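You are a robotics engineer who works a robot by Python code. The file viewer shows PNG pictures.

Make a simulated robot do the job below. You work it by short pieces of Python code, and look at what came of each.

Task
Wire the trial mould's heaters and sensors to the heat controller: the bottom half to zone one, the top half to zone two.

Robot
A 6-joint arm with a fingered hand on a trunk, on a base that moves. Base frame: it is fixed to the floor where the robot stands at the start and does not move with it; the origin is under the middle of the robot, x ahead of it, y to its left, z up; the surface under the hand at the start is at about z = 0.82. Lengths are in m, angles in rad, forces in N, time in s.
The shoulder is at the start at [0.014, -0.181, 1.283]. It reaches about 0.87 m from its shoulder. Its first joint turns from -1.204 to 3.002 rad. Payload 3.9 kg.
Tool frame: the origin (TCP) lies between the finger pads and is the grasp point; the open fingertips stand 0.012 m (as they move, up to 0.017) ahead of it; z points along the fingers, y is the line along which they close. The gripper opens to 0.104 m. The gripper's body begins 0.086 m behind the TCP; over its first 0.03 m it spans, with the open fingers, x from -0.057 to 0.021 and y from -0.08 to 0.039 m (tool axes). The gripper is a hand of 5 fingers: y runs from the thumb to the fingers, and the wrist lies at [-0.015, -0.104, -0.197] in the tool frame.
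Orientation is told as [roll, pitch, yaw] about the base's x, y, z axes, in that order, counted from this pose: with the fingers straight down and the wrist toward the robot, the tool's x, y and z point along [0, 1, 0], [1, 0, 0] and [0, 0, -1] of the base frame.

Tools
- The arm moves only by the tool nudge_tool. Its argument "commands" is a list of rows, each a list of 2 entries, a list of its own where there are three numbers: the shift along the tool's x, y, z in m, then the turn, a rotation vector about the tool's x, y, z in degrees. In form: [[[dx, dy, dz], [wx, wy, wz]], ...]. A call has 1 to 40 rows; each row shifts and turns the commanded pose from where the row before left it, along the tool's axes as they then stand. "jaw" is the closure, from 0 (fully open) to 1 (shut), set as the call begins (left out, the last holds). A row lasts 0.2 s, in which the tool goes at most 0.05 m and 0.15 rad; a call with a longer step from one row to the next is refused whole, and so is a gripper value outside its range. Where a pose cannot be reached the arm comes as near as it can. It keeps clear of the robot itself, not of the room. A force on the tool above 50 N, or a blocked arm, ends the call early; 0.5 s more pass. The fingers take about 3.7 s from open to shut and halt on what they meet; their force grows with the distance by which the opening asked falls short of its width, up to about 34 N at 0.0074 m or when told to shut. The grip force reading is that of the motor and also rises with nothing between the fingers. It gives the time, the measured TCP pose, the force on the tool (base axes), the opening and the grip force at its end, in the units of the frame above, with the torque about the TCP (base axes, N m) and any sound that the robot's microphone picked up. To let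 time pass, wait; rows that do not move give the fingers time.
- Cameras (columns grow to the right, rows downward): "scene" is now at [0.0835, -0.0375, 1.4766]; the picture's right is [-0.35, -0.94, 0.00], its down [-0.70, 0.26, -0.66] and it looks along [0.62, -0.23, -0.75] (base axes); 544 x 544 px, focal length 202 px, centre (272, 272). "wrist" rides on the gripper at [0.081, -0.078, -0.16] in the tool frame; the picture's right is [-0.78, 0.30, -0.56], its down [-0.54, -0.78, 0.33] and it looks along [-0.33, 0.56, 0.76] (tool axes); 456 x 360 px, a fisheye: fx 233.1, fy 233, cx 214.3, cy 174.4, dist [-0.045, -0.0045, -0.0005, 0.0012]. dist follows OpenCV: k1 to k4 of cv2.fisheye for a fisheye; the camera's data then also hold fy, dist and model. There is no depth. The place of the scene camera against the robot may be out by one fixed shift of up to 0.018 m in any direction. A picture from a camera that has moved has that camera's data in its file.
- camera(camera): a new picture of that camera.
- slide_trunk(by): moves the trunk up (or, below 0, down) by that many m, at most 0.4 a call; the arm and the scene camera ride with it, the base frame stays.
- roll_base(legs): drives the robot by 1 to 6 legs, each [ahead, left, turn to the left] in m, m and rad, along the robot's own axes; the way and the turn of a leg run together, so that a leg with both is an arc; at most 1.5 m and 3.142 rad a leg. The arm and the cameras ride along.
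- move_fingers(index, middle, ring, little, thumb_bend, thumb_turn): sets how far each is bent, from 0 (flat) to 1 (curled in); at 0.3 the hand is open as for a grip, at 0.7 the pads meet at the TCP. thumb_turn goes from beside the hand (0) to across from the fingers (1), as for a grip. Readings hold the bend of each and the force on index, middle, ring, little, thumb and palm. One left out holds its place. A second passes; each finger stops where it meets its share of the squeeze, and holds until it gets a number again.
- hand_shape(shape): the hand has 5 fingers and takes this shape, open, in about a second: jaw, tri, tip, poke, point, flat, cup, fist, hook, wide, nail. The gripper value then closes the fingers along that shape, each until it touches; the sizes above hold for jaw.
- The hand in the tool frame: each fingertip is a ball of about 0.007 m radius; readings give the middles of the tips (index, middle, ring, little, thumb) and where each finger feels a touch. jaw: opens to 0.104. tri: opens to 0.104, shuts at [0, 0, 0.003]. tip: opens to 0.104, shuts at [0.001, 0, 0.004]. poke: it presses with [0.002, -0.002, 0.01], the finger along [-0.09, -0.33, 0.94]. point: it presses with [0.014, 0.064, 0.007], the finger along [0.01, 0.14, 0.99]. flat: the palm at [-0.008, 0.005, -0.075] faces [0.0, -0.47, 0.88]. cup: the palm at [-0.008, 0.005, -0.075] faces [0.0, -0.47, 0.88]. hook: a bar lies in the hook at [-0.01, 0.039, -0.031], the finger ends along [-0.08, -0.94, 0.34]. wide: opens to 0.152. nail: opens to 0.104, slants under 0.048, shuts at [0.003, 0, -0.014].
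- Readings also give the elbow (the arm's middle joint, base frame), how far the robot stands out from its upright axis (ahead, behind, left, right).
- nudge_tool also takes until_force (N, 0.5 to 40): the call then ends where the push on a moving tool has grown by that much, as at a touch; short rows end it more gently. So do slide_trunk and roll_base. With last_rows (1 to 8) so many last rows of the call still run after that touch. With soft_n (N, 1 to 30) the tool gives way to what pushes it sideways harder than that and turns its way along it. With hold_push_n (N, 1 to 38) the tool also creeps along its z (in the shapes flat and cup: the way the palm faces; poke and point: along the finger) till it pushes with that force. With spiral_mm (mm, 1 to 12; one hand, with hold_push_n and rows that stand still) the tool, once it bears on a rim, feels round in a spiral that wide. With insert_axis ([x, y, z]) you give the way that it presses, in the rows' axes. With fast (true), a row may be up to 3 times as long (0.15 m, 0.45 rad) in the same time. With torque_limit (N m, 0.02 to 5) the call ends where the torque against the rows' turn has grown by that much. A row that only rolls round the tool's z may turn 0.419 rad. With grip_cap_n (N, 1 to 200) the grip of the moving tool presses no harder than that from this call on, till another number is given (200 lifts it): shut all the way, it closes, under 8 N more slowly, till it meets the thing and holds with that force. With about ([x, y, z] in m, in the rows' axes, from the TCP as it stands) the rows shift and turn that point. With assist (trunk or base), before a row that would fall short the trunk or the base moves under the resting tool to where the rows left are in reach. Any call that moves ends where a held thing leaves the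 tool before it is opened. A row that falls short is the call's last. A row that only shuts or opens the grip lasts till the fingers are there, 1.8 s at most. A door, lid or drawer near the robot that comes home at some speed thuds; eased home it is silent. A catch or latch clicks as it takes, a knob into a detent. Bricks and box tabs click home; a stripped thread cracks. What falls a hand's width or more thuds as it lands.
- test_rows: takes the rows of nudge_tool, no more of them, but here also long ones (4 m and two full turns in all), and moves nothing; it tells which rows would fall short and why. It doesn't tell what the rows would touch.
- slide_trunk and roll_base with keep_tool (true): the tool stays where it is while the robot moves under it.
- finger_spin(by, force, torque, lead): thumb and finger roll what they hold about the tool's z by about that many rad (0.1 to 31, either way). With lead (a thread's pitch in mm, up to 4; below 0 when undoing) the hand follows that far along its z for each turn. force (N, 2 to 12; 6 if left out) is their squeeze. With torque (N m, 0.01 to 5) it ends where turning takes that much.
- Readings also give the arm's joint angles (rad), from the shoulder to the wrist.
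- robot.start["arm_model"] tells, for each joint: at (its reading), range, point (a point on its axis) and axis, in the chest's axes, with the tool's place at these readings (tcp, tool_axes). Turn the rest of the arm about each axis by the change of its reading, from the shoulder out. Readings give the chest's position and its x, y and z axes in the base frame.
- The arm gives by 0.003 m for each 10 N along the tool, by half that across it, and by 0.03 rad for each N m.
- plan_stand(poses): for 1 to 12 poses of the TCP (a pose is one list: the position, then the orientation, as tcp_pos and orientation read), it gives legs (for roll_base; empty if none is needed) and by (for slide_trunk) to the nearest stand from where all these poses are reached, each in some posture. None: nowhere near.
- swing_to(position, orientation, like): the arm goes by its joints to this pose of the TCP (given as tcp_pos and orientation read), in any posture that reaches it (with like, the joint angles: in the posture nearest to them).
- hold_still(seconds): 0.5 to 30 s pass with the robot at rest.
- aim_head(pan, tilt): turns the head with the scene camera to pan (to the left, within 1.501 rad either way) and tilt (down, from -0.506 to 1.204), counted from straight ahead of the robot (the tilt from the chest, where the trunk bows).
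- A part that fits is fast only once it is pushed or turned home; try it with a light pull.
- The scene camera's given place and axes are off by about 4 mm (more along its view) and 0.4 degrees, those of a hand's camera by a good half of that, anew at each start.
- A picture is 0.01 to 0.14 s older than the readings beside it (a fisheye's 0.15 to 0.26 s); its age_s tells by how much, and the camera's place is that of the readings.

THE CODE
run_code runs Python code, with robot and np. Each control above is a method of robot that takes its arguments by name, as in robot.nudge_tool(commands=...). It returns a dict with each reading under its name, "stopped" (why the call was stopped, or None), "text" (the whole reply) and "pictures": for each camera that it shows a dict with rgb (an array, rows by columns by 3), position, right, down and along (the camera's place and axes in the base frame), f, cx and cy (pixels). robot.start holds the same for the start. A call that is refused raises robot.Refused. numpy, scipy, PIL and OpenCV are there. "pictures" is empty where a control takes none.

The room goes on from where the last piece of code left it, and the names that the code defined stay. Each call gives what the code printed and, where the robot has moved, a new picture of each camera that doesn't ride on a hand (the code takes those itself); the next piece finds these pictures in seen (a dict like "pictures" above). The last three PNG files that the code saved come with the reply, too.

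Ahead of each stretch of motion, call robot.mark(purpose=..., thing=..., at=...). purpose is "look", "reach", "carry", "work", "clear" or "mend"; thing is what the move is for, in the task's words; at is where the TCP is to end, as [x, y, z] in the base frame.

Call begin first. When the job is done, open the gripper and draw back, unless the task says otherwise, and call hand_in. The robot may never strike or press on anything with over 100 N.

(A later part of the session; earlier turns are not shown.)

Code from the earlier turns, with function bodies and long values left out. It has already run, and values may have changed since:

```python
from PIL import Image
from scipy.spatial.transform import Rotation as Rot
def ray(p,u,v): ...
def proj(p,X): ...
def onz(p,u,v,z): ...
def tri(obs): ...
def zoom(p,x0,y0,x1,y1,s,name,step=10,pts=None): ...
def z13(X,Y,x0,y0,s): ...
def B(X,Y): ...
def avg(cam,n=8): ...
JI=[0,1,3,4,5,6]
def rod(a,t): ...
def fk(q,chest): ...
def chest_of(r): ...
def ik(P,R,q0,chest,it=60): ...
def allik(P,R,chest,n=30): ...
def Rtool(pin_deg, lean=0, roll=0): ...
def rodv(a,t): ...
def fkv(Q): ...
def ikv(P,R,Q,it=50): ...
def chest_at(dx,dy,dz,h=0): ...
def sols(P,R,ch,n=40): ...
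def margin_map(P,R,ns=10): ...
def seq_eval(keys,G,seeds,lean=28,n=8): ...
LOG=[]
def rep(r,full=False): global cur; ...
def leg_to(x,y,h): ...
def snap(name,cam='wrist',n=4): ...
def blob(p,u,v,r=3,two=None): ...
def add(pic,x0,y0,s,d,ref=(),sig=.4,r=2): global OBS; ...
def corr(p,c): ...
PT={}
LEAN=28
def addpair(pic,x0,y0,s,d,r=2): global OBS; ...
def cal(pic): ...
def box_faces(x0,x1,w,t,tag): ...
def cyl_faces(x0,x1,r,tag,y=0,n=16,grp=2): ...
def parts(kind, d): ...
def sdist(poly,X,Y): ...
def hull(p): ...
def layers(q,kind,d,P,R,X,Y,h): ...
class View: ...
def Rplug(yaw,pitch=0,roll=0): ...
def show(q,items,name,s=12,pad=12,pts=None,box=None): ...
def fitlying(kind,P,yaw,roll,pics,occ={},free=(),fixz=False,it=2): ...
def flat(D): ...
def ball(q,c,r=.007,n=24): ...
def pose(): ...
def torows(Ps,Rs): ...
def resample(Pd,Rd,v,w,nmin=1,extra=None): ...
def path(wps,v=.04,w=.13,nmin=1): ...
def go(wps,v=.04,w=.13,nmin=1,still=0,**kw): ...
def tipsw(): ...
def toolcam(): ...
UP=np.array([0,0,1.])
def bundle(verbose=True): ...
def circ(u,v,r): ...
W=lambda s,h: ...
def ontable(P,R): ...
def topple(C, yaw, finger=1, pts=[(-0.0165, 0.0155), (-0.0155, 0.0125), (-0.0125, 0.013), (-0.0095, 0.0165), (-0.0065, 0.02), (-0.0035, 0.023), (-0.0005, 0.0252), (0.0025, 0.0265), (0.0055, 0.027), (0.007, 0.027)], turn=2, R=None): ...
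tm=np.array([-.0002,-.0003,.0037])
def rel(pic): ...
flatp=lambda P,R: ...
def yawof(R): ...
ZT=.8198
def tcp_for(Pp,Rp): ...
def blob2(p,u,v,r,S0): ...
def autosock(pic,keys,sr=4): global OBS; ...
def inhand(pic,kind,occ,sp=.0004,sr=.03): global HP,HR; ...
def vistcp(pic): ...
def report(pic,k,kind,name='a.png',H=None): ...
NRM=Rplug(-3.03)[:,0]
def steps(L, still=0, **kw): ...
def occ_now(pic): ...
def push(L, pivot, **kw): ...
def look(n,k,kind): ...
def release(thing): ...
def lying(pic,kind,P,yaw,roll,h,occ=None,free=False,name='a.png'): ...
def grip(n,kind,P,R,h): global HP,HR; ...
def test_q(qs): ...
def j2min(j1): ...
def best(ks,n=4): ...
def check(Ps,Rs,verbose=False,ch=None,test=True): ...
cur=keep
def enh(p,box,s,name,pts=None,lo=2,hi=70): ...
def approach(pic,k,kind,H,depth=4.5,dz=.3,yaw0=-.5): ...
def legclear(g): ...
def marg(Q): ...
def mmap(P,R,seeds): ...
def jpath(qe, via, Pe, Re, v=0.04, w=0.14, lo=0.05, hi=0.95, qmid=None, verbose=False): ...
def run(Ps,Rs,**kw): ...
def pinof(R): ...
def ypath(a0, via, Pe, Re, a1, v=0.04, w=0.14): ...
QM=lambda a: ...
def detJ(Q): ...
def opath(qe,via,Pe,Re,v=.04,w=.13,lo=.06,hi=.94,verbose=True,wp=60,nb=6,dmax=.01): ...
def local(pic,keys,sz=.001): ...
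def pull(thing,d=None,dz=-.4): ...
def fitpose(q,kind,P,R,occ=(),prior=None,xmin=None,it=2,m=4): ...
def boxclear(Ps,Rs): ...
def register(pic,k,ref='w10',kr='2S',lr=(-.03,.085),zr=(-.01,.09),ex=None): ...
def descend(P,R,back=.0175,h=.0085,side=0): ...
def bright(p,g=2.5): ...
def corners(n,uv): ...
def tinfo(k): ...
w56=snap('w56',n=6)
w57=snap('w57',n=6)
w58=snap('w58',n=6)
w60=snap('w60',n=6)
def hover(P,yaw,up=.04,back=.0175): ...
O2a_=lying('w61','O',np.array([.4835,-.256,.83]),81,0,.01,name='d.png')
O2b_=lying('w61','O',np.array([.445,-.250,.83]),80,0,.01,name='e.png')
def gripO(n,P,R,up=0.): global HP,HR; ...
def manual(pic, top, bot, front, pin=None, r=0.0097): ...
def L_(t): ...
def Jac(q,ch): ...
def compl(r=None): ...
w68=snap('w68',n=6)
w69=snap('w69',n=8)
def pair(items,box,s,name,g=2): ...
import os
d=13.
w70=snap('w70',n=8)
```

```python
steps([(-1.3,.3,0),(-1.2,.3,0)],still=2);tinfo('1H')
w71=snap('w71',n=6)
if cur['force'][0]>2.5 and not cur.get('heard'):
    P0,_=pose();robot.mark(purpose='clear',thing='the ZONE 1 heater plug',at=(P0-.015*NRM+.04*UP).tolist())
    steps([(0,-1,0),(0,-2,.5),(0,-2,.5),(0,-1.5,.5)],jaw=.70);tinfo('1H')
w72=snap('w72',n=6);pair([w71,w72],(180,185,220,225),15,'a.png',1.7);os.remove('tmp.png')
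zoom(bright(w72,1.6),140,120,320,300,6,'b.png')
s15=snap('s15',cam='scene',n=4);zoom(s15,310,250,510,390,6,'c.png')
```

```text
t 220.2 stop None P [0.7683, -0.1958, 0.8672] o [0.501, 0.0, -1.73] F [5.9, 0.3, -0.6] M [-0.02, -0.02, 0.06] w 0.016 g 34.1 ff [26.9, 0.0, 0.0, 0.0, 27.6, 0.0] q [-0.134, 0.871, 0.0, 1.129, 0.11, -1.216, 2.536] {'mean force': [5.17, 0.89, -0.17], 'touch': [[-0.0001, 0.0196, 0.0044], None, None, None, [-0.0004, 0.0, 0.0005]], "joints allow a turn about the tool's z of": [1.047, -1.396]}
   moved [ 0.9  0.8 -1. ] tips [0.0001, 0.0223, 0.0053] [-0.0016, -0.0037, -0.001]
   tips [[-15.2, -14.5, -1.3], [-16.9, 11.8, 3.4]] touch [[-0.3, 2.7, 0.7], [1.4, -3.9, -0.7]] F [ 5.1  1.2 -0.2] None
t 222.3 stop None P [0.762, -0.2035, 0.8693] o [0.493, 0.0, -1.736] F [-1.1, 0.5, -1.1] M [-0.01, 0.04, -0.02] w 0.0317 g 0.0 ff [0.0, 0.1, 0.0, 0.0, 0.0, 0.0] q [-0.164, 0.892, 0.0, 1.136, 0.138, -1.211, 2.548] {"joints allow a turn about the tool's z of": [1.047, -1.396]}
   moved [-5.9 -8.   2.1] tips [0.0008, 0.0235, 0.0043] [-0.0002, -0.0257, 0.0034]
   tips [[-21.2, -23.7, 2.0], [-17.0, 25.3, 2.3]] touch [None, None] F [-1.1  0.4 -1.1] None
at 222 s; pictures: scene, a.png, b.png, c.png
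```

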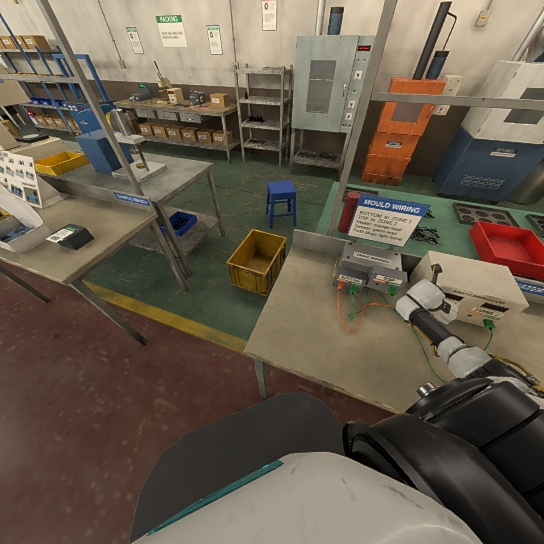

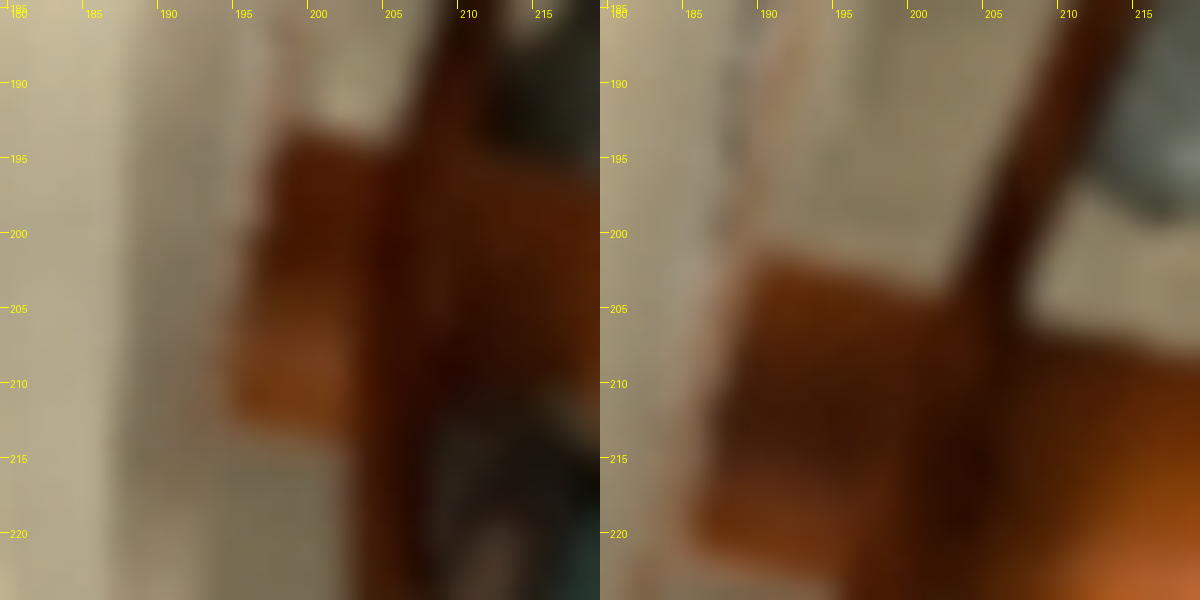

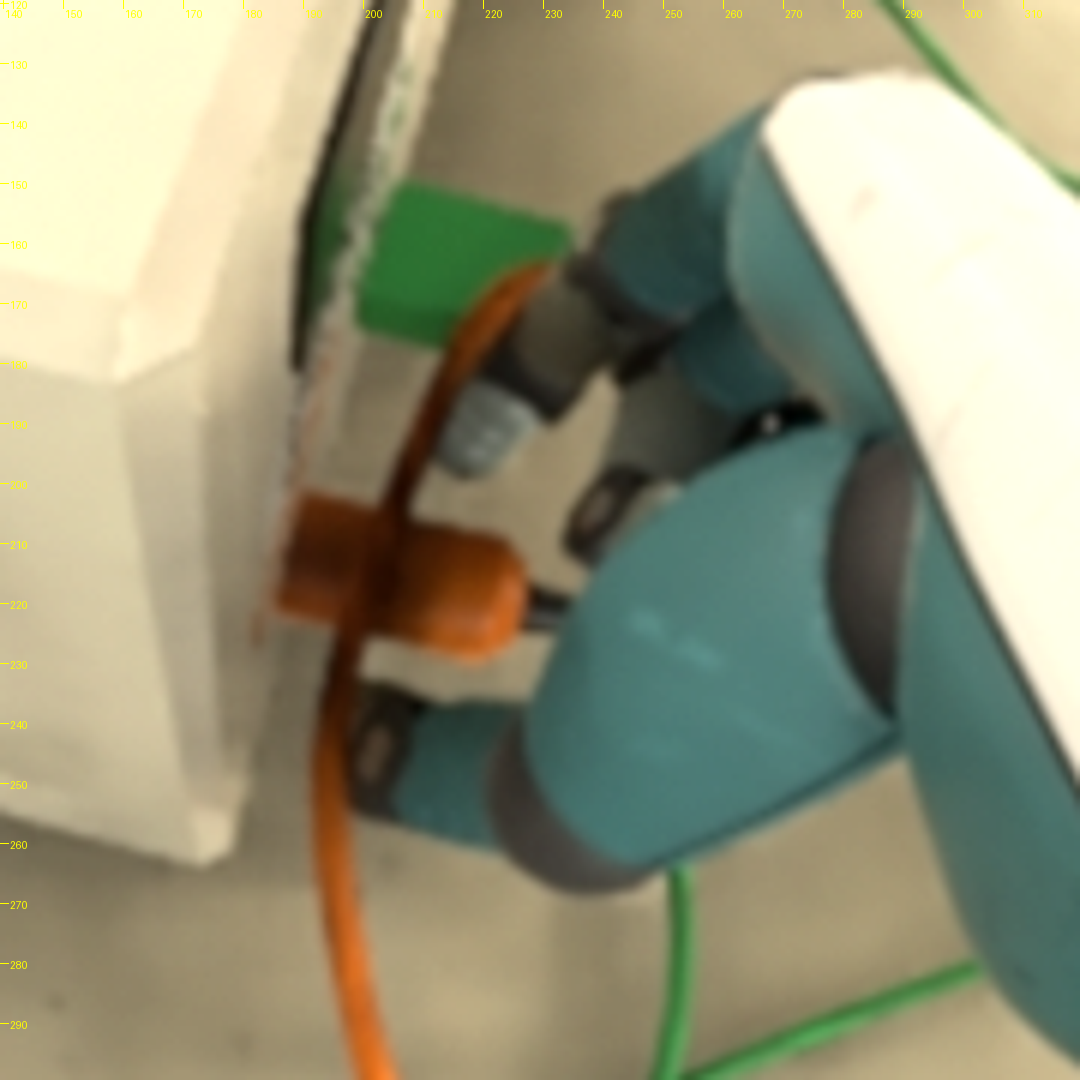

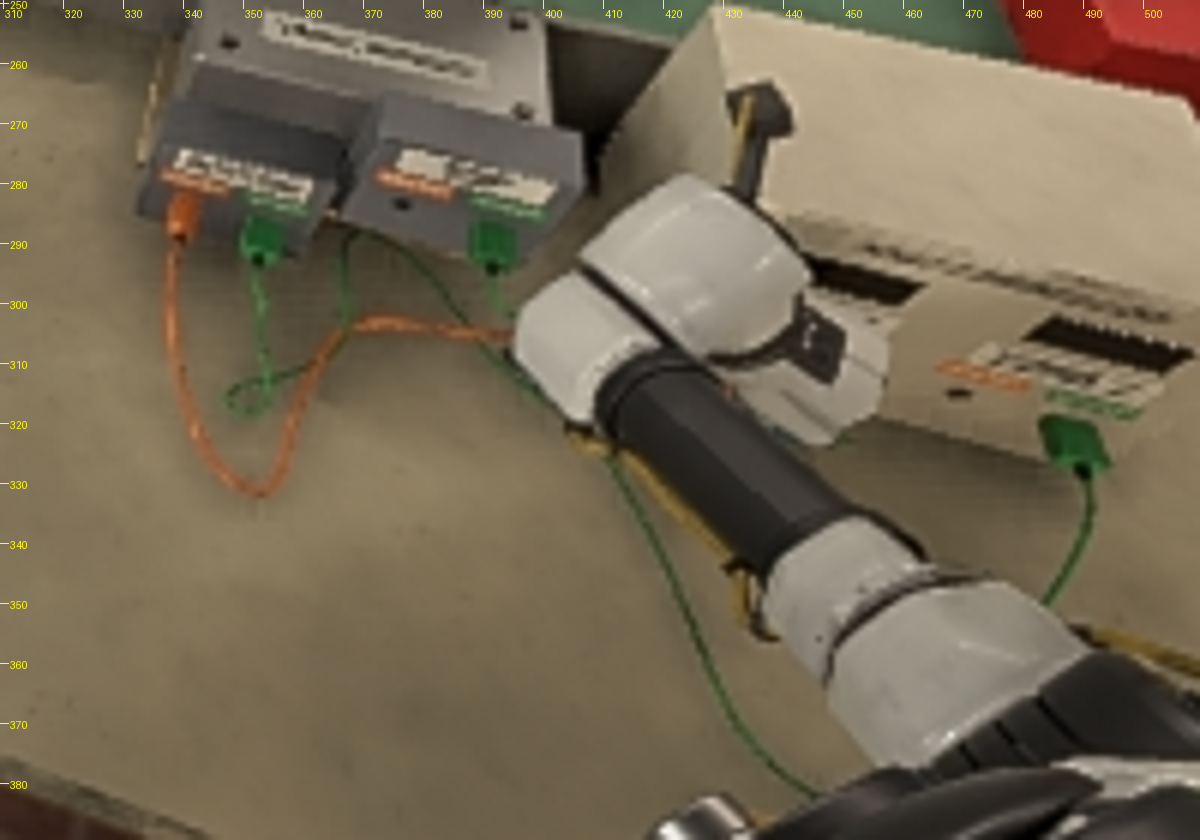

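```python
import time
def sockpose(k,back,yaw,roll=0,lean=LEAN):
    R=Rtool(-3.03+yaw,lean,roll);return PT[k]-back*NRM-R@tm,R
Pa2=O2a_[0]-.002*O2a_[1][:,0];Pb2=O2b_[0]-.002*O2b_[1][:,0]
JOBS={'a':([hover(Pa2,80.1,0),hover(Pa2,80.1,.04)],[-.9,.6,0,2,-.4,-.4,1.7]),'b':([hover(Pb2,80.9,0),hover(Pb2,80.9,.04)],[-.9,.6,0,2,-.4,-.4,1.7]),
'2H':([sockpose('2H',.055,2),sockpose('2H',.008,-11),sockpose('2H',.025,2)],[.2,.4,0,1.26,-.4,-1.5,2.3]),'TH':([sockpose('TH',.055,2),sockpose('TH',.008,-11),sockpose('TH',.025,2)],[.2,.4,0,1.26,-.4,-1.5,2.3])}
def jm(k,ch):
    m=9;q=JOBS[k][1]
    for P,R in JOBS[k][0]:
        q,e=ik(P,R,q,ch,25);m=min(m,marg(q)[0] if e<.001 else -e*10)
        if m<-.05: break
    return m
t0=time.time();res=[]
for h in np.arange(0.15,1.21,.15):
    for x in (.04,.09,.14,.18):
        for y in np.arange(-.25,.26,.05):
            ch=chest_at(x,y,.062,h);ma=jm('a',ch)
            if ma<.03: continue
            res.append((x,y,h,ma,jm('b',ch),jm('2H',ch),jm('TH',ch),legclear(np.array([x,y,0,h]))))
res=np.array(res);print(time.time()-t0)
print(res[np.argsort(-res[:,3:7].min(1))[:12]].round(2))
print(res[np.argsort(-res[:,3:6].min(1))[:12]].round(2))
print(res[np.argsort(-res[:,[3,4,6]].min(1))[:8]].round(2))
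```

```text
3.113420248031616
[[ 0.09  0.05  0.15  0.21  0.08 -0.06 -0.05  0.12]
 [ 0.14 -0.1   0.45  0.2   0.12  0.29 -0.08  0.2 ]
 [ 0.09 -0.2   0.9   0.07  0.06  0.29 -0.09  0.38]
 [ 0.18 -0.15  0.6   0.1   0.03  0.25 -0.09  0.23]
 [ 0.04  0.15  0.15  0.23 -0.02 -0.13 -0.09  0.14]
 [ 0.14 -0.05  0.3   0.24  0.16  0.28 -0.15  0.15]
 [ 0.09  0.25  0.15  0.4   0.41 -0.16 -0.12  0.08]
 [ 0.04 -0.1   0.6   0.17  0.1   0.23 -0.16  0.31]
 [ 0.18 -0.1   0.45  0.1   0.03  0.22 -0.18  0.18]
 [ 0.09 -0.15  0.6   0.28  0.22  0.39 -0.22  0.3 ]
 [ 0.18 -0.2   0.75  0.04 -0.06  0.19 -0.25  0.3 ]
 [ 0.04 -0.2   0.9   0.1   0.1   0.37 -0.26  0.41]]
[[ 0.04 -0.2   0.75  0.35  0.3   0.32 -0.51  0.4 ]
 [ 0.04 -0.25  0.9   0.33  0.26  0.35 -0.53  0.45]
 [ 0.09 -0.1   0.45  0.31  0.25  0.37 -0.46  0.24]
 [ 0.09 -0.05  0.3   0.33  0.28  0.23 -0.46  0.19]
 [ 0.09 -0.15  0.6   0.28  0.22  0.39 -0.22  0.3 ]
 [ 0.09 -0.15  0.45  0.28  0.2   0.29 -1.51  0.27]
 [ 0.09 -0.2   0.75  0.26  0.2   0.37 -1.43  0.36]
 [ 0.14 -0.1   0.3   0.31  0.26  0.18 -0.32  0.19]
 [ 0.09 -0.1   0.3   0.36  0.32  0.18 -1.73  0.22]
 [ 0.14 -0.05  0.15  0.36  0.3   0.18 -0.81  0.15]
 [ 0.14 -0.    0.15  0.26  0.17  0.28 -0.39  0.11]
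 [ 0.14 -0.05  0.3   0.24  0.16  0.28 -0.15  0.15]]
[[ 0.09  0.05  0.15  0.21  0.08 -0.06 -0.05  0.12]
 [ 0.14 -0.1   0.45  0.2   0.12  0.29 -0.08  0.2 ]
 [ 0.09 -0.2   0.9   0.07  0.06  0.29 -0.09  0.38]
 [ 0.18 -0.15  0.6   0.1   0.03  0.25 -0.09  0.23]
 [ 0.04  0.15  0.15  0.23 -0.02 -0.13 -0.09  0.14]
 [ 0.09  0.25  0.15  0.4   0.41 -0.16 -0.12  0.08]
 [ 0.14 -0.05  0.3   0.24  0.16  0.28 -0.15  0.15]
 [ 0.04 -0.1   0.6   0.17  0.1   0.23 -0.16  0.31]]
at 222 s; pictures: none, as the robot has not moved
```

```python
from scipy.optimize import minimize
def allm(v,verbose=False):
    x,y,h,dz,r2,rT,lp=v;ch=chest_at(x,y,dz,h)
    def hv(P,yaw,up):
        Rg=Rtool(yaw,LEAN);Cg=P-.0175*Rplug(yaw)[:,0];Cg[2]=ZT+.009+up;return Cg-Rg@tm,Rg
    JOBS['2H']=([sockpose('2H',.055,2,r2),sockpose('2H',.012,-10,r2)],JOBS['2H'][1]);JOBS['TH']=([sockpose('TH',.055,2,rT),sockpose('TH',.012,-10,rT)],JOBS['TH'][1])
    return np.array([jm(k,ch) for k in ('a','b','2H','TH')])
best=[]
for s in [(.11,.05,.15),(.14,-.1,.45),(.09,-.2,.9),(.09,-.05,.45),(.12,.12,.1),(.06,-.1,.65)]:
  for dz in (.06,0.,-.06):
    sc=np.array([.03,.03,.1,.03,6,6,1]);v0=np.r_[s,dz,0,8,0];lo=np.array([0,-.4,-.3,-.2,-12,-12,0]);hi=np.array([.19,.25,1.3,.068,12,12,0])
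    f=lambda u:-allm(np.clip(v0+u*sc,lo,hi)).min()
    o=minimize(f,np.zeros(7),method='Nelder-Mead',options=dict(maxfev=130,initial_simplex=np.r_[np.zeros((1,7)),np.eye(7)]));v=np.clip(v0+o.x*sc,lo,hi);best.append(np.r_[-o.fun,v[:6],allm(v)])
best=np.array(best);print(best[np.argsort(-best[:,0])].round(2))
```

```text
[[  0.06   0.15  -0.18   0.75   0.07 -12.    12.     0.11   0.06   0.24
    0.06]
 [ -0.01   0.12  -0.12   0.54   0.03   0.3   10.11   0.06   0.03   0.36
   -0.01]
 [ -0.01   0.11  -0.21   0.96   0.05  -3.69   9.57   0.02   0.01   0.14
   -0.01]
 [ -0.02   0.11   0.09   0.02   0.01   6.16   9.52   0.21  -0.02   0.11
   -0.02]
 [ -0.03   0.11   0.12   0.12   0.07  12.    12.    -0.03  -0.03  -0.03
   -0.03]
 [ -0.05   0.11  -0.05   0.43   0.06   0.4    8.79   0.08  -0.04   0.42
   -0.05]
 [ -0.05   0.06  -0.08   0.33  -0.02   4.94  10.92   0.26   0.17   0.4
   -0.05]
 [ -0.05   0.14  -0.13   0.53   0.07   3.23   5.73   0.21   0.14   0.29
   -0.05]
 [ -0.05   0.11  -0.17   0.51  -0.01   9.21   6.46   0.1    0.04   0.3
   -0.05]
 [ -0.05   0.1    0.07   0.17   0.07   0.     7.99   0.05  -0.04  -0.
   -0.05]
 [ -0.05   0.02  -0.11   0.58   0.04   6.19  11.45   0.14   0.06   0.34
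   -0.05]
 [ -0.05   0.05  -0.01   0.19   0.01   6.13   9.91   0.39   0.25   0.06
   -0.05]
 [ -0.05   0.08   0.04   0.15   0.05  -0.91  12.     0.26   0.13  -0.02
   -0.05]
 [ -0.05   0.04  -0.1    0.62   0.07   2.11  12.     0.18   0.11   0.3
   -0.05]
 [ -0.05   0.05  -0.01   0.19  -0.01   2.13  11.7    0.39  -0.05  -0.04
   -0.05]
 [ -0.07   0.11   0.15   0.03   0.02   0.36   8.55   0.01  -0.07  -0.07
   -0.07]
 [ -0.12   0.09  -0.07   0.39   0.02   0.52  12.    -0.07  -0.12   0.42
   -0.12]
 [ -0.14   0.1   -0.22   0.88  -0.04   3.36   5.31  -0.05  -0.14  -0.1
   -0.05]]
at 222 s; pictures: none, as the robot has not moved
```

```python
JOBS['2H']=([sockpose('2H',.055,2),sockpose('2H',.008,-11),sockpose('2H',.025,5)],JOBS['2H'][1]);JOBS['TH']=([sockpose('TH',.055,2),sockpose('TH',.008,-11),sockpose('TH',.025,5)],JOBS['TH'][1])
for c in [(.11,-.09,.43),(.11,-.06,.35),(.1,-.08,.42)]: print(c,[round(jm(k,chest_at(c[0],c[1],.062,c[2])),2) for k in ('a','b','2H')])
for h in (.45,.6,.75,.9,1.05):
    print(h,[[round(jm('TH',chest_at(x,y,.062,h)),2) for y in (-.1,-.05,0,.05,.1,.15)] for x in (.11,.16)])
P0,R0_=pose()
W1=P0-.03*R0_[:,2]-.004*NRM;W2=P0-.075*R0_[:,2]-.02*NRM
x0,y0,h0=cur['robot x, y, heading'];C=(.1,-.08,.42)
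for W in (W2,np.array([.66,-.15,.98]),np.array([.62,-.05,.99])):
    print(W.round(3),'->',(rod(UP,C[2]-h0)@(W-[x0,y0,0])+[C[0],C[1],0]).round(3))
Ph,Rh=hover(Pa2,80.1);print(Ph,rod(UP,h0-C[2])@(Ph-[C[0],C[1],0])+[x0,y0,0])
```

```text
(0.11, -0.09, 0.43) [np.float64(0.27), np.float64(0.19), np.float64(0.34)]
(0.11, -0.06, 0.35) [np.float64(0.26), np.float64(0.21), np.float64(0.34)]
(0.1, -0.08, 0.42) [np.float64(0.26), np.float64(0.19), np.float64(0.37)]
0.45 [[np.float64(-0.08), np.float64(-0.46), np.float64(-0.06), np.float64(0.09), np.float64(0.16), np.float64(0.23)], [np.float64(-0.13), np.float64(-0.11), np.float64(-0.07), np.float64(-0.02), np.float64(0.05), np.float64(0.13)]]
0.6 [[np.float64(-0.82), np.float64(-0.05), np.float64(0.15), np.float64(0.21), np.float64(0.27), np.float64(0.35)], [np.float64(-0.12), np.float64(-0.0), np.float64(0.04), np.float64(0.09), np.float64(0.16), np.float64(0.25)]]
0.75 [[np.float64(-0.06), np.float64(0.2), np.float64(0.27), np.float64(0.27), np.float64(0.26), np.float64(0.26)], [np.float64(0.07), np.float64(0.11), np.float64(0.15), np.float64(0.16), np.float64(0.14), np.float64(0.15)]]
0.9 [[np.float64(0.18), np.float64(0.2), np.float64(0.18), np.float64(0.16), np.float64(0.16), np.float64(0.17)], [np.float64(0.14), np.float64(0.1), np.float64(0.07), np.float64(0.05), np.float64(0.05), np.float64(0.07)]]
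1.05 [[np.float64(0.13), np.float64(0.09), np.float64(0.08), np.float64(0.08), np.float64(0.08), np.float64(-0.62)], [np.float64(0.03), np.float64(-0.03), np.float64(-0.13), np.float64(-0.13), np.float64(-0.01), np.float64(-1.12)]]
[ 0.707 -0.197  0.935] -> [ 0.587 -0.649  0.935]
[ 0.66 -0.15  0.98] -> [ 0.553 -0.592  0.98 ]
[ 0.62 -0.05  0.99] -> [ 0.538 -0.486  0.99 ]
[ 0.4792 -0.2733  0.8717] [0.5121 0.1421 0.8717]
at 222 s; pictures: none, as the robot has not moved
```

```python
C=(.08,-.1,.45);print([round(jm(k,chest_at(C[0],C[1],.062,C[2])),2) for k in ('a','b','2H')])
leg=leg_to(*C);print(leg)
def arc(leg,n=12):
    x,y,h=cur['robot x, y, heading'];out=[(x,y,h)]
    for i in range(n):
        hm=h+leg[2]/n/2;x+=(leg[0]*np.cos(hm)-leg[1]*np.sin(hm))/n;y+=(leg[0]*np.sin(hm)+leg[1]*np.cos(hm))/n;h+=leg[2]/n;out.append((x,y,h))
    return out
print([round(legclear(np.array([x,y,0,h])),3) for x,y,h in arc(leg)])
for W,yaw in [((.68,-.2,.955),0),((.66,-.21,.96),10),((.63,-.22,.96),20),((.6,-.23,.96),35),((.55,-.25,.95),55),((.66,-.24,.96),0)]:
    q=np.array(cur['joint angles']);ms=[];ds=[]
    for P,R in zip(*path([(W1,R0_),(np.array(W),Rtool(yaw,LEAN))])): q,e=ik(P,R,q,chest_of(cur))
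    qs=q.copy()
    for x,y,h in arc(leg):
        q,e=ik(np.array(W),Rtool(yaw,LEAN),q,chest_at(x,y,.062,h));ms.append(marg(q)[0] if e<.001 else -1);ds.append(detJ(q[None])[0])
    print(W,yaw,np.round(ms,2).tolist(),np.abs(ds).min().round(4),qs[JI].round(2),q[JI].round(2))
```

```text
[np.float64(0.32), np.float64(0.27), np.float64(0.36)]
[-0.19397470724082805, -0.2786211016022065, -0.21300000000000002]
[np.float64(0.068), np.float64(0.085), np.float64(0.103), np.float64(0.119), np.float64(0.135), np.float64(0.151), np.float64(0.166), np.float64(0.18), np.float64(0.194), np.float64(0.207), np.float64(0.22), np.float64(0.233), np.float64(0.249)]
(0.68, -0.2, 0.955) 0 [-1.0, -1.0, -1.0, -1.0, 0.26, 0.31, 0.27, 0.26, 0.26, 0.28, 0.24, 0.17, 0.12] 0.0018 [-0.96  1.47  1.94  0.65 -1.25  3.  ] [ 0.36 -0.04  1.44 -0.82 -1.65  2.07]
(0.66, -0.21, 0.96) 10 [-1, -1, -1, -1, -1, -1, -1, -1, -1, -1, -1, -1, -1] 0.0 [-1.03  1.42  2.11  0.62 -1.22  3.  ] [-1.15  2.57  2.06  0.9  -0.92  3.  ]
(0.63, -0.22, 0.96) 20 [-1, -1, -1, -1, -1, -1, -1, -1, -1, -1, -1, -1, -1] 0.0013 [-1.13  1.46  1.86 -0.02 -0.98  3.  ] [-1.15  2.57  2.15  0.67 -1.06  3.  ]
(0.6, -0.23, 0.96) 35 [-1, -1, -1, -1, -1, -1, -1, -1, -1, -1, -1, -1, -1] 0.0 [-1.15  1.39  1.93 -0.77 -1.02  3.  ] [-1.15  2.4   2.22  0.31 -1.2   3.  ]
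(0.55, -0.25, 0.95) 55 [-1, -1, -1, -1, -1, -1, -1, -1, -1, -1, -1, -1, -1] 0.0 [-1.15  1.58  2.31 -1.1  -2.01  3.  ] [-1.15  1.99  2.24 -0.21 -1.18  3.  ]
(0.66, -0.24, 0.96) 0 [-1.0, -1.0, -1.0, -1.0, -1.0, -1.0, 0.31, 0.25, 0.24, 0.24, 0.26, 0.22, 0.15] 0.0001 [-1.02  1.46  2.05  0.75 -1.28  3.  ] [ 0.26  0.04  1.6  -0.75 -1.69  2.03]
at 222 s; pictures: none, as the robot has not moved
```

```python
chs=[chest_at(x,y,.062,h) for x,y,h in arc(leg,6)]
def ev(v,verbose=False):
    W=v[:3];Rw=Rtool(*v[3:]);q=np.array(cur['joint angles']);ms=[];ds=[];ch=chest_of(cur)
    Rm=(Rot.from_rotvec(.5*(Rot.from_matrix(Rw@R0_.T)).as_rotvec()).as_matrix())@R0_
    for P,R,c in [(W1,R0_,ch),((W1+W)/2,Rm,ch)]+[(W,Rw,c) for c in chs]:
        q,e=ik(P,R,q,c,25);ms.append(marg(q)[0] if e<.001 else -e*10);ds.append(detJ(q[None])[0])
    ds=-np.array(ds)
    if verbose: print(np.round(ms,2).tolist(),ds.round(3).tolist(),q.round(2))
    return min(min(ms),ds.min()*20)
out=[]
for s in [(.7,-.2,.95,-5,28,0),(.69,-.16,.95,0,20,0),(.71,-.2,.94,-5,18,10)]:
    sc=np.array([.015,.02,.015,6,6,6]);lo=np.array([.55,-.26,.935,-20,10,-15]);hi=np.array([.715,0,1.0,40,40,25]);v0=np.array(s)
    o=minimize(lambda u:-ev(np.clip(v0+u*sc,lo,hi)),np.zeros(6),method='Nelder-Mead',options=dict(maxfev=150,initial_simplex=np.r_[np.zeros((1,6)),np.eye(6)]));v=np.clip(v0+o.x*sc,lo,hi);print(v.round(3),-o.fun);ev(v,True);boxclear([v[:3]],[Rtool(*v[3:])])
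for s in [(.71,-.2,.94,-10,28,0),(.71,-.2,.94,-5,22,0),(.705,-.2,.945,-5,20,8)]: print(s,ev(np.array(s),True))
```

```text
[ 0.705 -0.193  0.937 -2.444 29.882  0.936] -0.8147462487813291
[0.33, -0.18, -0.81, -0.25, 0.42, 0.34, 0.34, 0.26, 0.15] [0.015, 0.002, -0.0, 0.0, 0.016, 0.025, 0.032, 0.039, 0.043] [ 0.42 -0.03  0.    1.28 -0.81 -1.59  2.2 ]
box clearance mm [68]
[  0.677  -0.116   0.977 -11.482  10.      2.403] -0.5513799933070004
[0.33, -0.03, -0.55, 0.03, -0.55, -0.55, -0.38, -0.16, 0.02] [0.015, -0.001, 0.005, 0.009, 0.02, 0.029, 0.035, 0.04, 0.04] [ 0.72 -0.13  0.    1.04 -0.7  -1.99  2.17]
box clearance mm [102]
[ 0.715 -0.195  0.948 -8.639 16.39   8.686] -0.8606391927237443
[0.33, -0.03, -0.86, -0.13, 0.29, 0.15, 0.12, 0.15, 0.2] [0.015, -0.0, 0.011, 0.003, 0.014, 0.023, 0.031, 0.037, 0.041] [ 0.59  0.06  0.    1.19 -0.52 -1.81  2.14]
box clearance mm [57]
[0.33, 0.1, -0.78, -0.93, -1.69, -2.04, -2.09, -1.89, -2.07] [0.015, 0.007, -0.002, -0.007, -0.015, -0.02, -0.022, -0.02, -0.018] [-1.15  2.57  0.    1.79  1.45 -0.72  3.  ]
(0.71, -0.2, 0.94, -10, 28, 0) -2.0943706366553925
[0.33, 0.14, -0.73, -0.2, -1.11, -1.53, -1.63, -1.37, -1.67] [0.015, 0.005, -0.007, -0.005, -0.014, -0.019, -0.022, -0.019, -0.017] [-1.15  2.57  0.    1.75  1.54 -0.68  3.  ]
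(0.71, -0.2, 0.94, -5, 22, 0) -1.6716405697509722
[0.33, -0.21, -1.38, -0.88, 0.4, 0.22, 0.17, 0.2, 0.25] [0.015, 0.005, -0.006, 0.002, 0.01, 0.02, 0.029, 0.036, 0.041] [ 0.5   0.05  0.    1.3  -0.57 -1.76  2.11]
(0.705, -0.2, 0.945, -5, 20, 8) -1.3845578937444667
at 222 s; pictures: none, as the robot has not moved
```

```python
for a,b in zip(LOG[:-1],LOG[1:]):
    d=np.array(b['robot x, y, heading'])-a['robot x, y, heading']
    if np.abs(d).max()>.01: print(a['t'],b['t'],d.round(3),(np.array(b['tcp_pos'])-a['tcp_pos']).round(4),b['stopped'])
for s in [(.738,-.2,.912,-6.4,28,0),(.733,-.197,.915,-10,28,-5),(.728,-.195,.92,-12,28,-8),(.725,-.19,.92,-12,22,-8),(.72,-.19,.925,-12,18,-12),(.71,-.19,.93,-10,10,-15),(.70,-.195,.93,0,0,-12),(.69,-.2,.93,10,-8,-10)]:
    print(s,round(ev(np.array(s),True),2));boxclear([np.array(s[:3])],[Rtool(*s[3:])])
```

```text
53.5 55.6 [0.002 0.064 0.1  ] [ 0.0001 -0.0031  0.    ] None
69.0 71.3 [-0.048  0.235  0.118] [-0.0393  0.3178  0.001 ] None
[0.33, 0.29, 0.22, 0.41, 0.46, 0.41, 0.41, 0.33, 0.23] [0.015, 0.012, 0.009, 0.017, 0.025, 0.032, 0.038, 0.042, 0.042] [ 0.56  0.01  0.    0.98 -0.78 -1.54  2.32]
(0.738, -0.2, 0.912, -6.4, 28, 0) 0.19
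box clearance mm [34]
[0.33, 0.31, 0.3, 0.46, 0.38, 0.35, 0.36, 0.3, 0.21] [0.015, 0.014, 0.014, 0.021, 0.028, 0.035, 0.04, 0.043, 0.041] [ 0.61 -0.02  0.    0.86 -0.87 -1.59  2.39]
(0.733, -0.197, 0.915, -10, 28, -5) 0.21
box clearance mm [37]
[0.33, 0.32, 0.33, 0.39, 0.33, 0.31, 0.32, 0.29, 0.2] [0.015, 0.015, 0.015, 0.023, 0.03, 0.036, 0.041, 0.043, 0.04] [ 0.64 -0.03  0.    0.81 -0.92 -1.63  2.42]
(0.728, -0.195, 0.92, -12, 28, -8) 0.2
box clearance mm [42]
[0.33, 0.38, 0.45, 0.32, 0.26, 0.24, 0.26, 0.28, 0.22] [0.015, 0.015, 0.016, 0.023, 0.03, 0.036, 0.04, 0.042, 0.038] [ 0.7  -0.03  0.    0.74 -0.85 -1.68  2.37]
(0.725, -0.19, 0.92, -12, 22, -8) 0.22
box clearance mm [45]
[0.33, 0.44, 0.37, 0.25, 0.2, 0.19, 0.21, 0.23, 0.24] [0.015, 0.016, 0.018, 0.024, 0.031, 0.037, 0.04, 0.041, 0.034] [ 0.77 -0.03  0.    0.63 -0.86 -1.73  2.35]
(0.72, -0.19, 0.925, -12, 18, -12) 0.19
box clearance mm [51]
[0.33, 0.49, 0.28, 0.17, 0.12, 0.12, 0.13, 0.16, 0.18] [0.015, 0.016, 0.018, 0.025, 0.031, 0.036, 0.04, 0.039, 0.029] [ 0.83 -0.03  0.    0.53 -0.83 -1.8   2.26]
(0.71, -0.19, 0.93, -10, 10, -15) 0.12
box clearance mm [62]
[0.33, 0.52, 0.32, 0.17, 0.11, 0.09, 0.11, 0.13, 0.18] [0.015, 0.014, 0.015, 0.021, 0.028, 0.034, 0.039, 0.04, 0.035] [ 0.77 -0.01  0.    0.7  -0.78 -1.83  1.97]
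(0.7, -0.195, 0.93, 0, 0, -12) 0.09
box clearance mm [61]
[0.33, 0.56, 0.37, 0.19, 0.11, 0.09, 0.1, 0.13, 0.17] [0.015, 0.012, 0.012, 0.019, 0.026, 0.033, 0.038, 0.041, 0.038] [ 0.72  0.    0.    0.8  -0.77 -1.83  1.73]
(0.69, -0.2, 0.93, 10, -8, -10) 0.09
box clearance mm [58]
at 222 s; pictures: none, as the robot has not moved
```

```python
s=(.728,-.195,.922,-9,24,-6);print(ev(np.array(s),True))
pp=path([(W1,R0_),(np.array(s[:3]),Rtool(*s[3:]))],v=.014);ok=check(*pp);boxclear(*pp)
if ok:
    robot.mark(purpose='clear',thing='the ZONE 1 heater plug',at=list(s[:3]))
    run(*pp,jaw=.725)
    w73=snap('w73',n=6);zoom(bright(w73,1.3),0,0,456,360,2,'a.png',step=20);zoom(bright(w73,1.6),130,150,280,300,7,'b.png')
```

```text
[0.33, 0.34, 0.36, 0.4, 0.32, 0.29, 0.3, 0.31, 0.22] [0.015, 0.014, 0.012, 0.02, 0.027, 0.034, 0.04, 0.043, 0.041] [ 0.63 -0.02  0.    0.87 -0.85 -1.64  2.31]
0.21719278099311523
rows 7 margins [0.47, 0.46, 0.42, 0.36, 0.3, 0.29, 0.32, 0.35] err 0.0002 maxdq 0.08 qend [-0.41  1.09  1.45  0.32 -1.44  2.65]
  test: every row is in reach
box clearance mm [8, 11, 17, 24, 30, 37, 41, 43]
t 223.2 stop stopped in row 3: the held thing left the tool; the commanded pose is now the measured one P [0.7516, -0.2027, 0.883] o [0.495, 0.0, -1.736] F [0.4, 0.1, 0.3] M [0.01, 0.02, 0.02] w 0.0276 g 0.1 ff [0.0, 0.0, 0.0, 0.0, 0.0, 0.0] q [-0.276, 0.96, 0.0, 1.262, 0.209, -1.258, 2.62] {"joints allow a turn about the tool's z of": [1.396, -1.396], 'stopped in row 3': 'the held thing left the tool; the commanded pose is now the measured one'}
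   miss mm [ 23.6  -7.7 -39. ] deg [ 5.22 -5.26 -0.24]
at 223 s; pictures: scene, a.png, b.png
```

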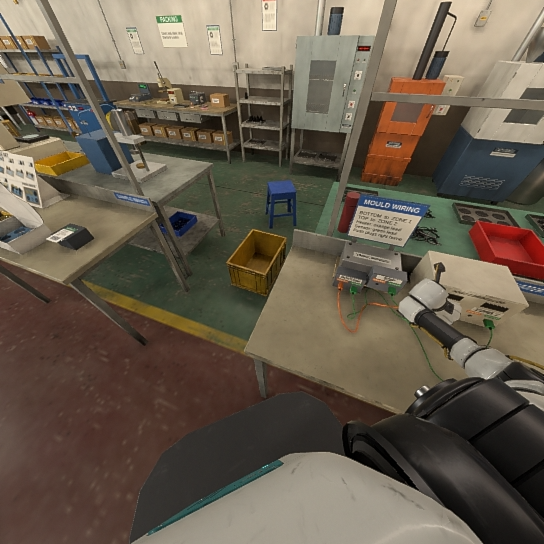

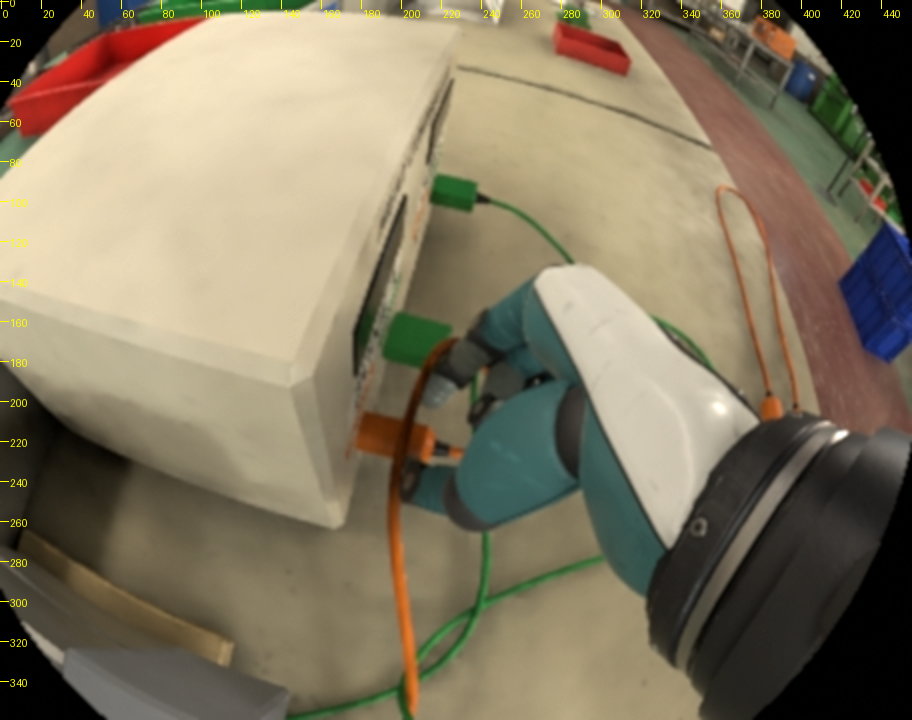

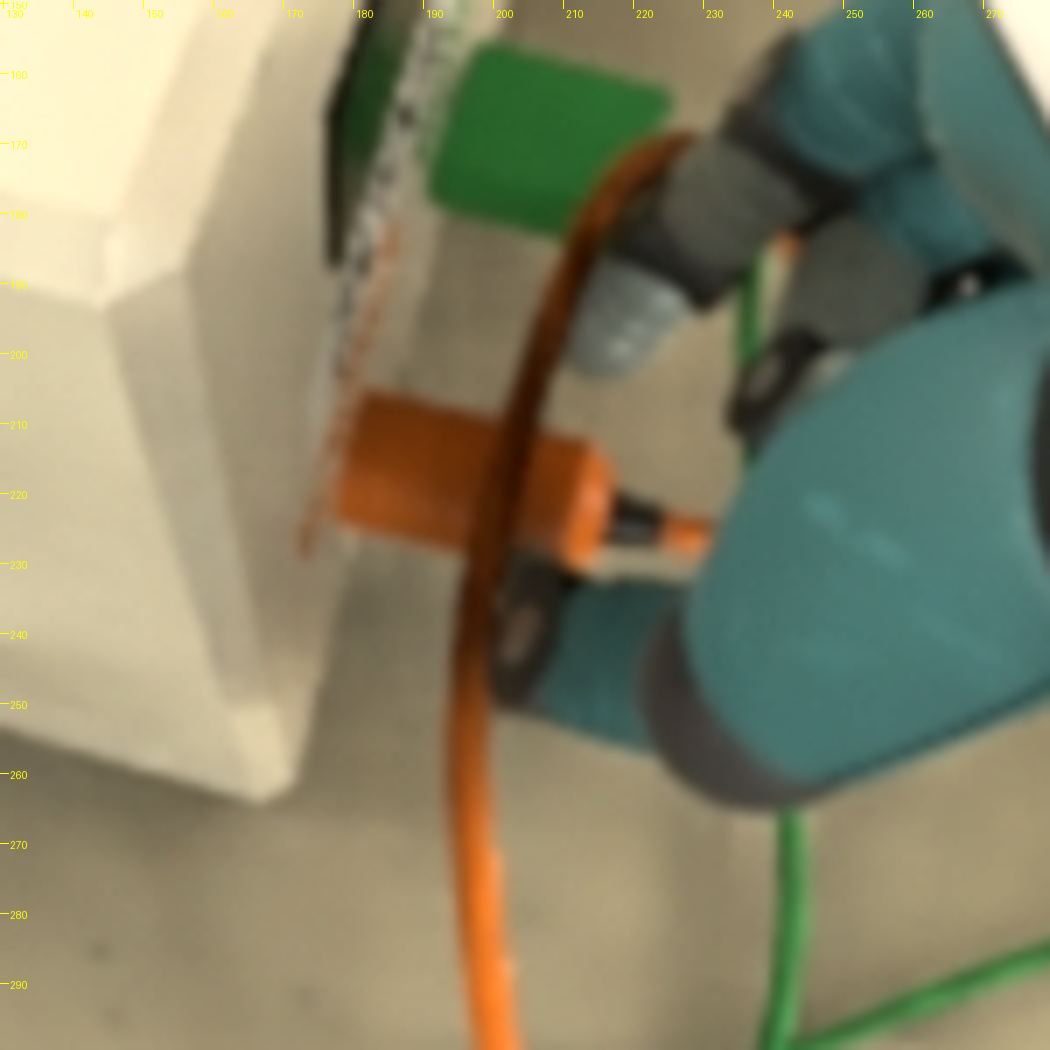

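```python
P0,R0_=pose();W1=P0+[-.012,0,.010]
for s in [(.72,-.195,.93,-5,12,-8),(.715,-.195,.93,0,10,-8),(.71,-.195,.93,0,8,-10)]: print(ev(np.array(s),True))
s=(.715,-.195,.93,0,10,-8)
pp=path([(W1,Rtool(-5,23,-2)),(np.array(s[:3]),Rtool(*s[3:]))],v=.012,w=.07);ok=check(*pp);bc=boxclear(*pp)
if ok and bc>=12:
    robot.mark(purpose='clear',thing='the ZONE 1 heater plug',at=list(s[:3]))
    run(*pp)
    w74=snap('w74',n=6);zoom(bright(w74,1.3),0,0,456,360,2,'a.png',step=20);zoom(bright(w74,1.6),130,150,280,300,7,'b.png')
```

```text
[0.31, 0.46, 0.46, 0.29, 0.2, 0.18, 0.19, 0.22, 0.25] [0.015, 0.013, 0.012, 0.02, 0.027, 0.034, 0.039, 0.041, 0.039] [ 0.71 -0.    0.    0.8  -0.78 -1.74  2.12]
0.1795366794437343
[0.31, 0.46, 0.53, 0.32, 0.22, 0.19, 0.2, 0.23, 0.24] [0.015, 0.012, 0.009, 0.018, 0.025, 0.033, 0.038, 0.042, 0.041] [ 0.67 -0.    0.    0.89 -0.78 -1.73  2.02]
0.17971296672963835
[0.31, 0.48, 0.46, 0.27, 0.19, 0.17, 0.18, 0.21, 0.24] [0.015, 0.012, 0.011, 0.019, 0.026, 0.033, 0.039, 0.042, 0.04] [ 0.69 -0.01  0.    0.85 -0.81 -1.76  2.01]
0.16817445625758998
rows 8 margins [0.4, 0.42, 0.44, 0.48, 0.51, 0.54, 0.57, 0.54, 0.52] err 0.0002 maxdq 0.05 qend [-0.44  1.18  1.48  0.48 -1.48  2.4 ]
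  test: every row is in reach
box clearance mm [19, 21, 27, 34, 42, 48, 53, 56, 57]
t 225.3 stop None P [0.715, -0.1965, 0.9307] o [0.171, -0.137, -1.576] F [0.6, -0.1, 0.9] M [-0.01, 0.01, -0.03] w 0.0297 g 0.1 ff [0.0, 0.0, 0.0, 0.0, 0.1, 0.0] q [-0.485, 1.215, 0.0, 1.508, 0.52, -1.482, 2.445] {"joints allow a turn about the tool's z of": [1.396, -0.175]}
   miss mm [ 0.  -1.5  0.7] deg [ 0.15  0.2  -0.33]
at 225 s; pictures: scene, a.png, b.png
```

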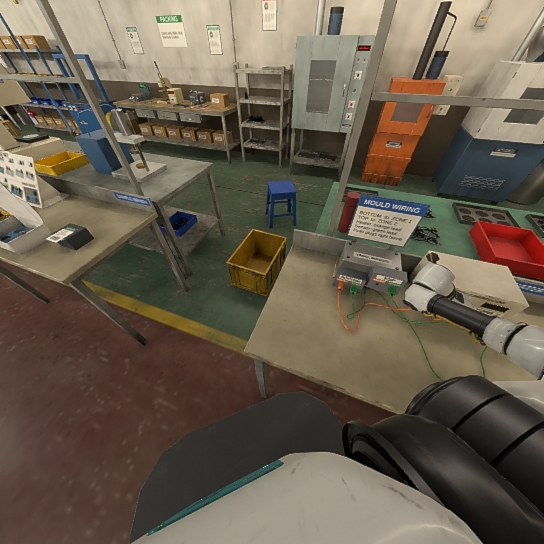

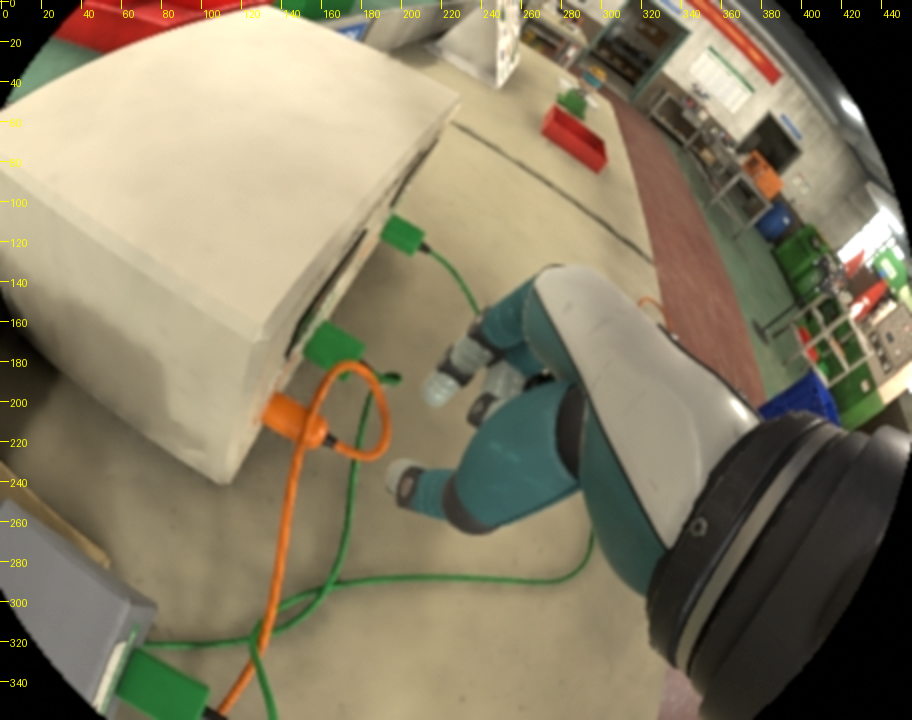

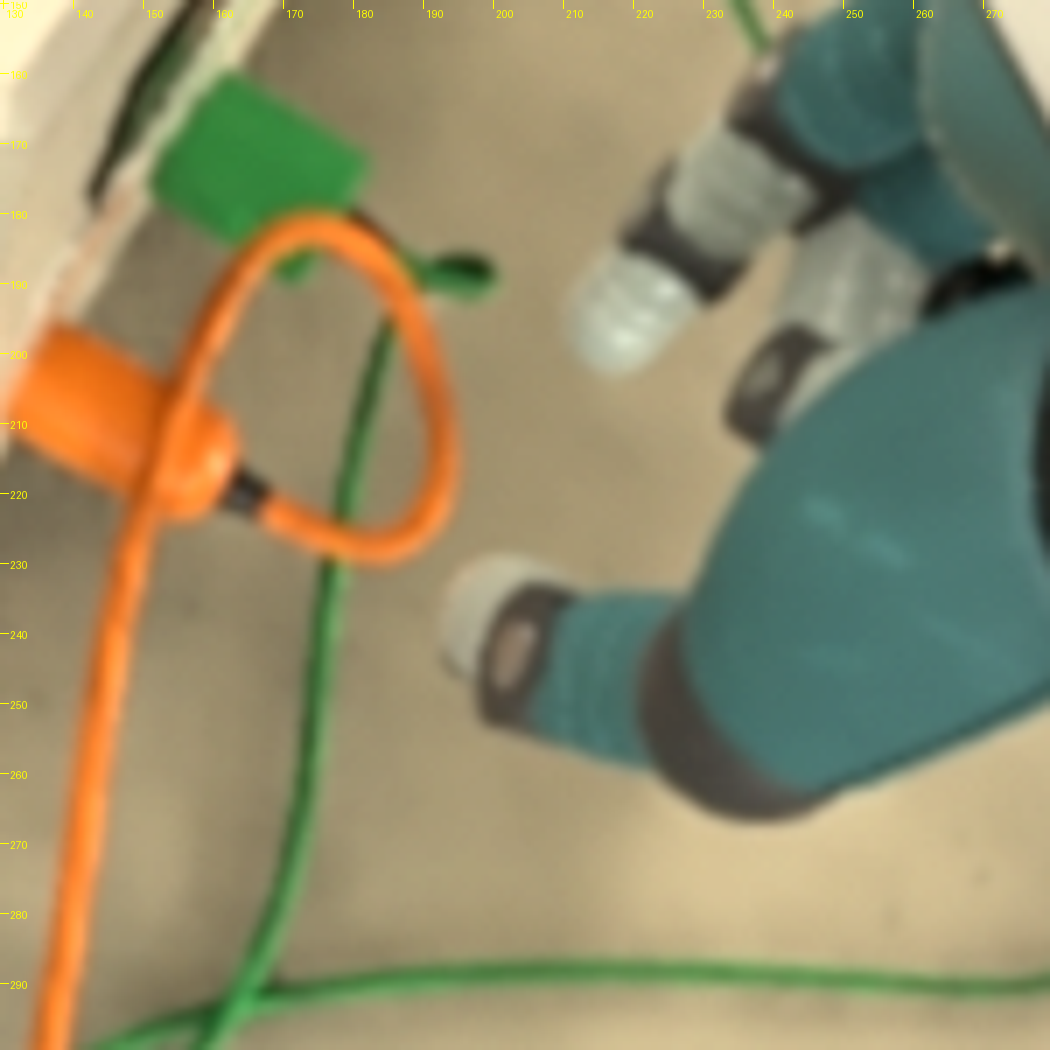

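```python
robot.mark(purpose='reach',thing='orange plug of the second heater lead',at=(Ph-.04*UP).tolist())
rep(robot.roll_base(legs=[leg_to(*C)],keep_tool=True));print(cur['robot x, y, heading'],cur['trunk travel left (down, up)'])
w75=snap('w75',n=4);zoom(bright(w75,1.2),0,0,456,360,2,'a.png',step=20)
s16=snap('s16',cam='scene',n=4);zoom(s16,220,220,520,480,4,'c.png')
```

```text
t 232.8 stop None P [0.719, -0.1991, 0.9309] o [0.172, -0.14, -1.578] F [0.1, -0.1, 0.3] M [0.01, 0.02, 0.02] w 0.0297 g 0.1 ff [0.0, 0.0, 0.0, 0.0, 0.1, 0.1] q [0.656, -0.007, 0.0, 0.895, -0.789, -1.745, 2.011] {}
[0.0889, -0.1009, 0.445] [-0.447, 0.01]
at 233 s; pictures: scene, a.png, c.png
```

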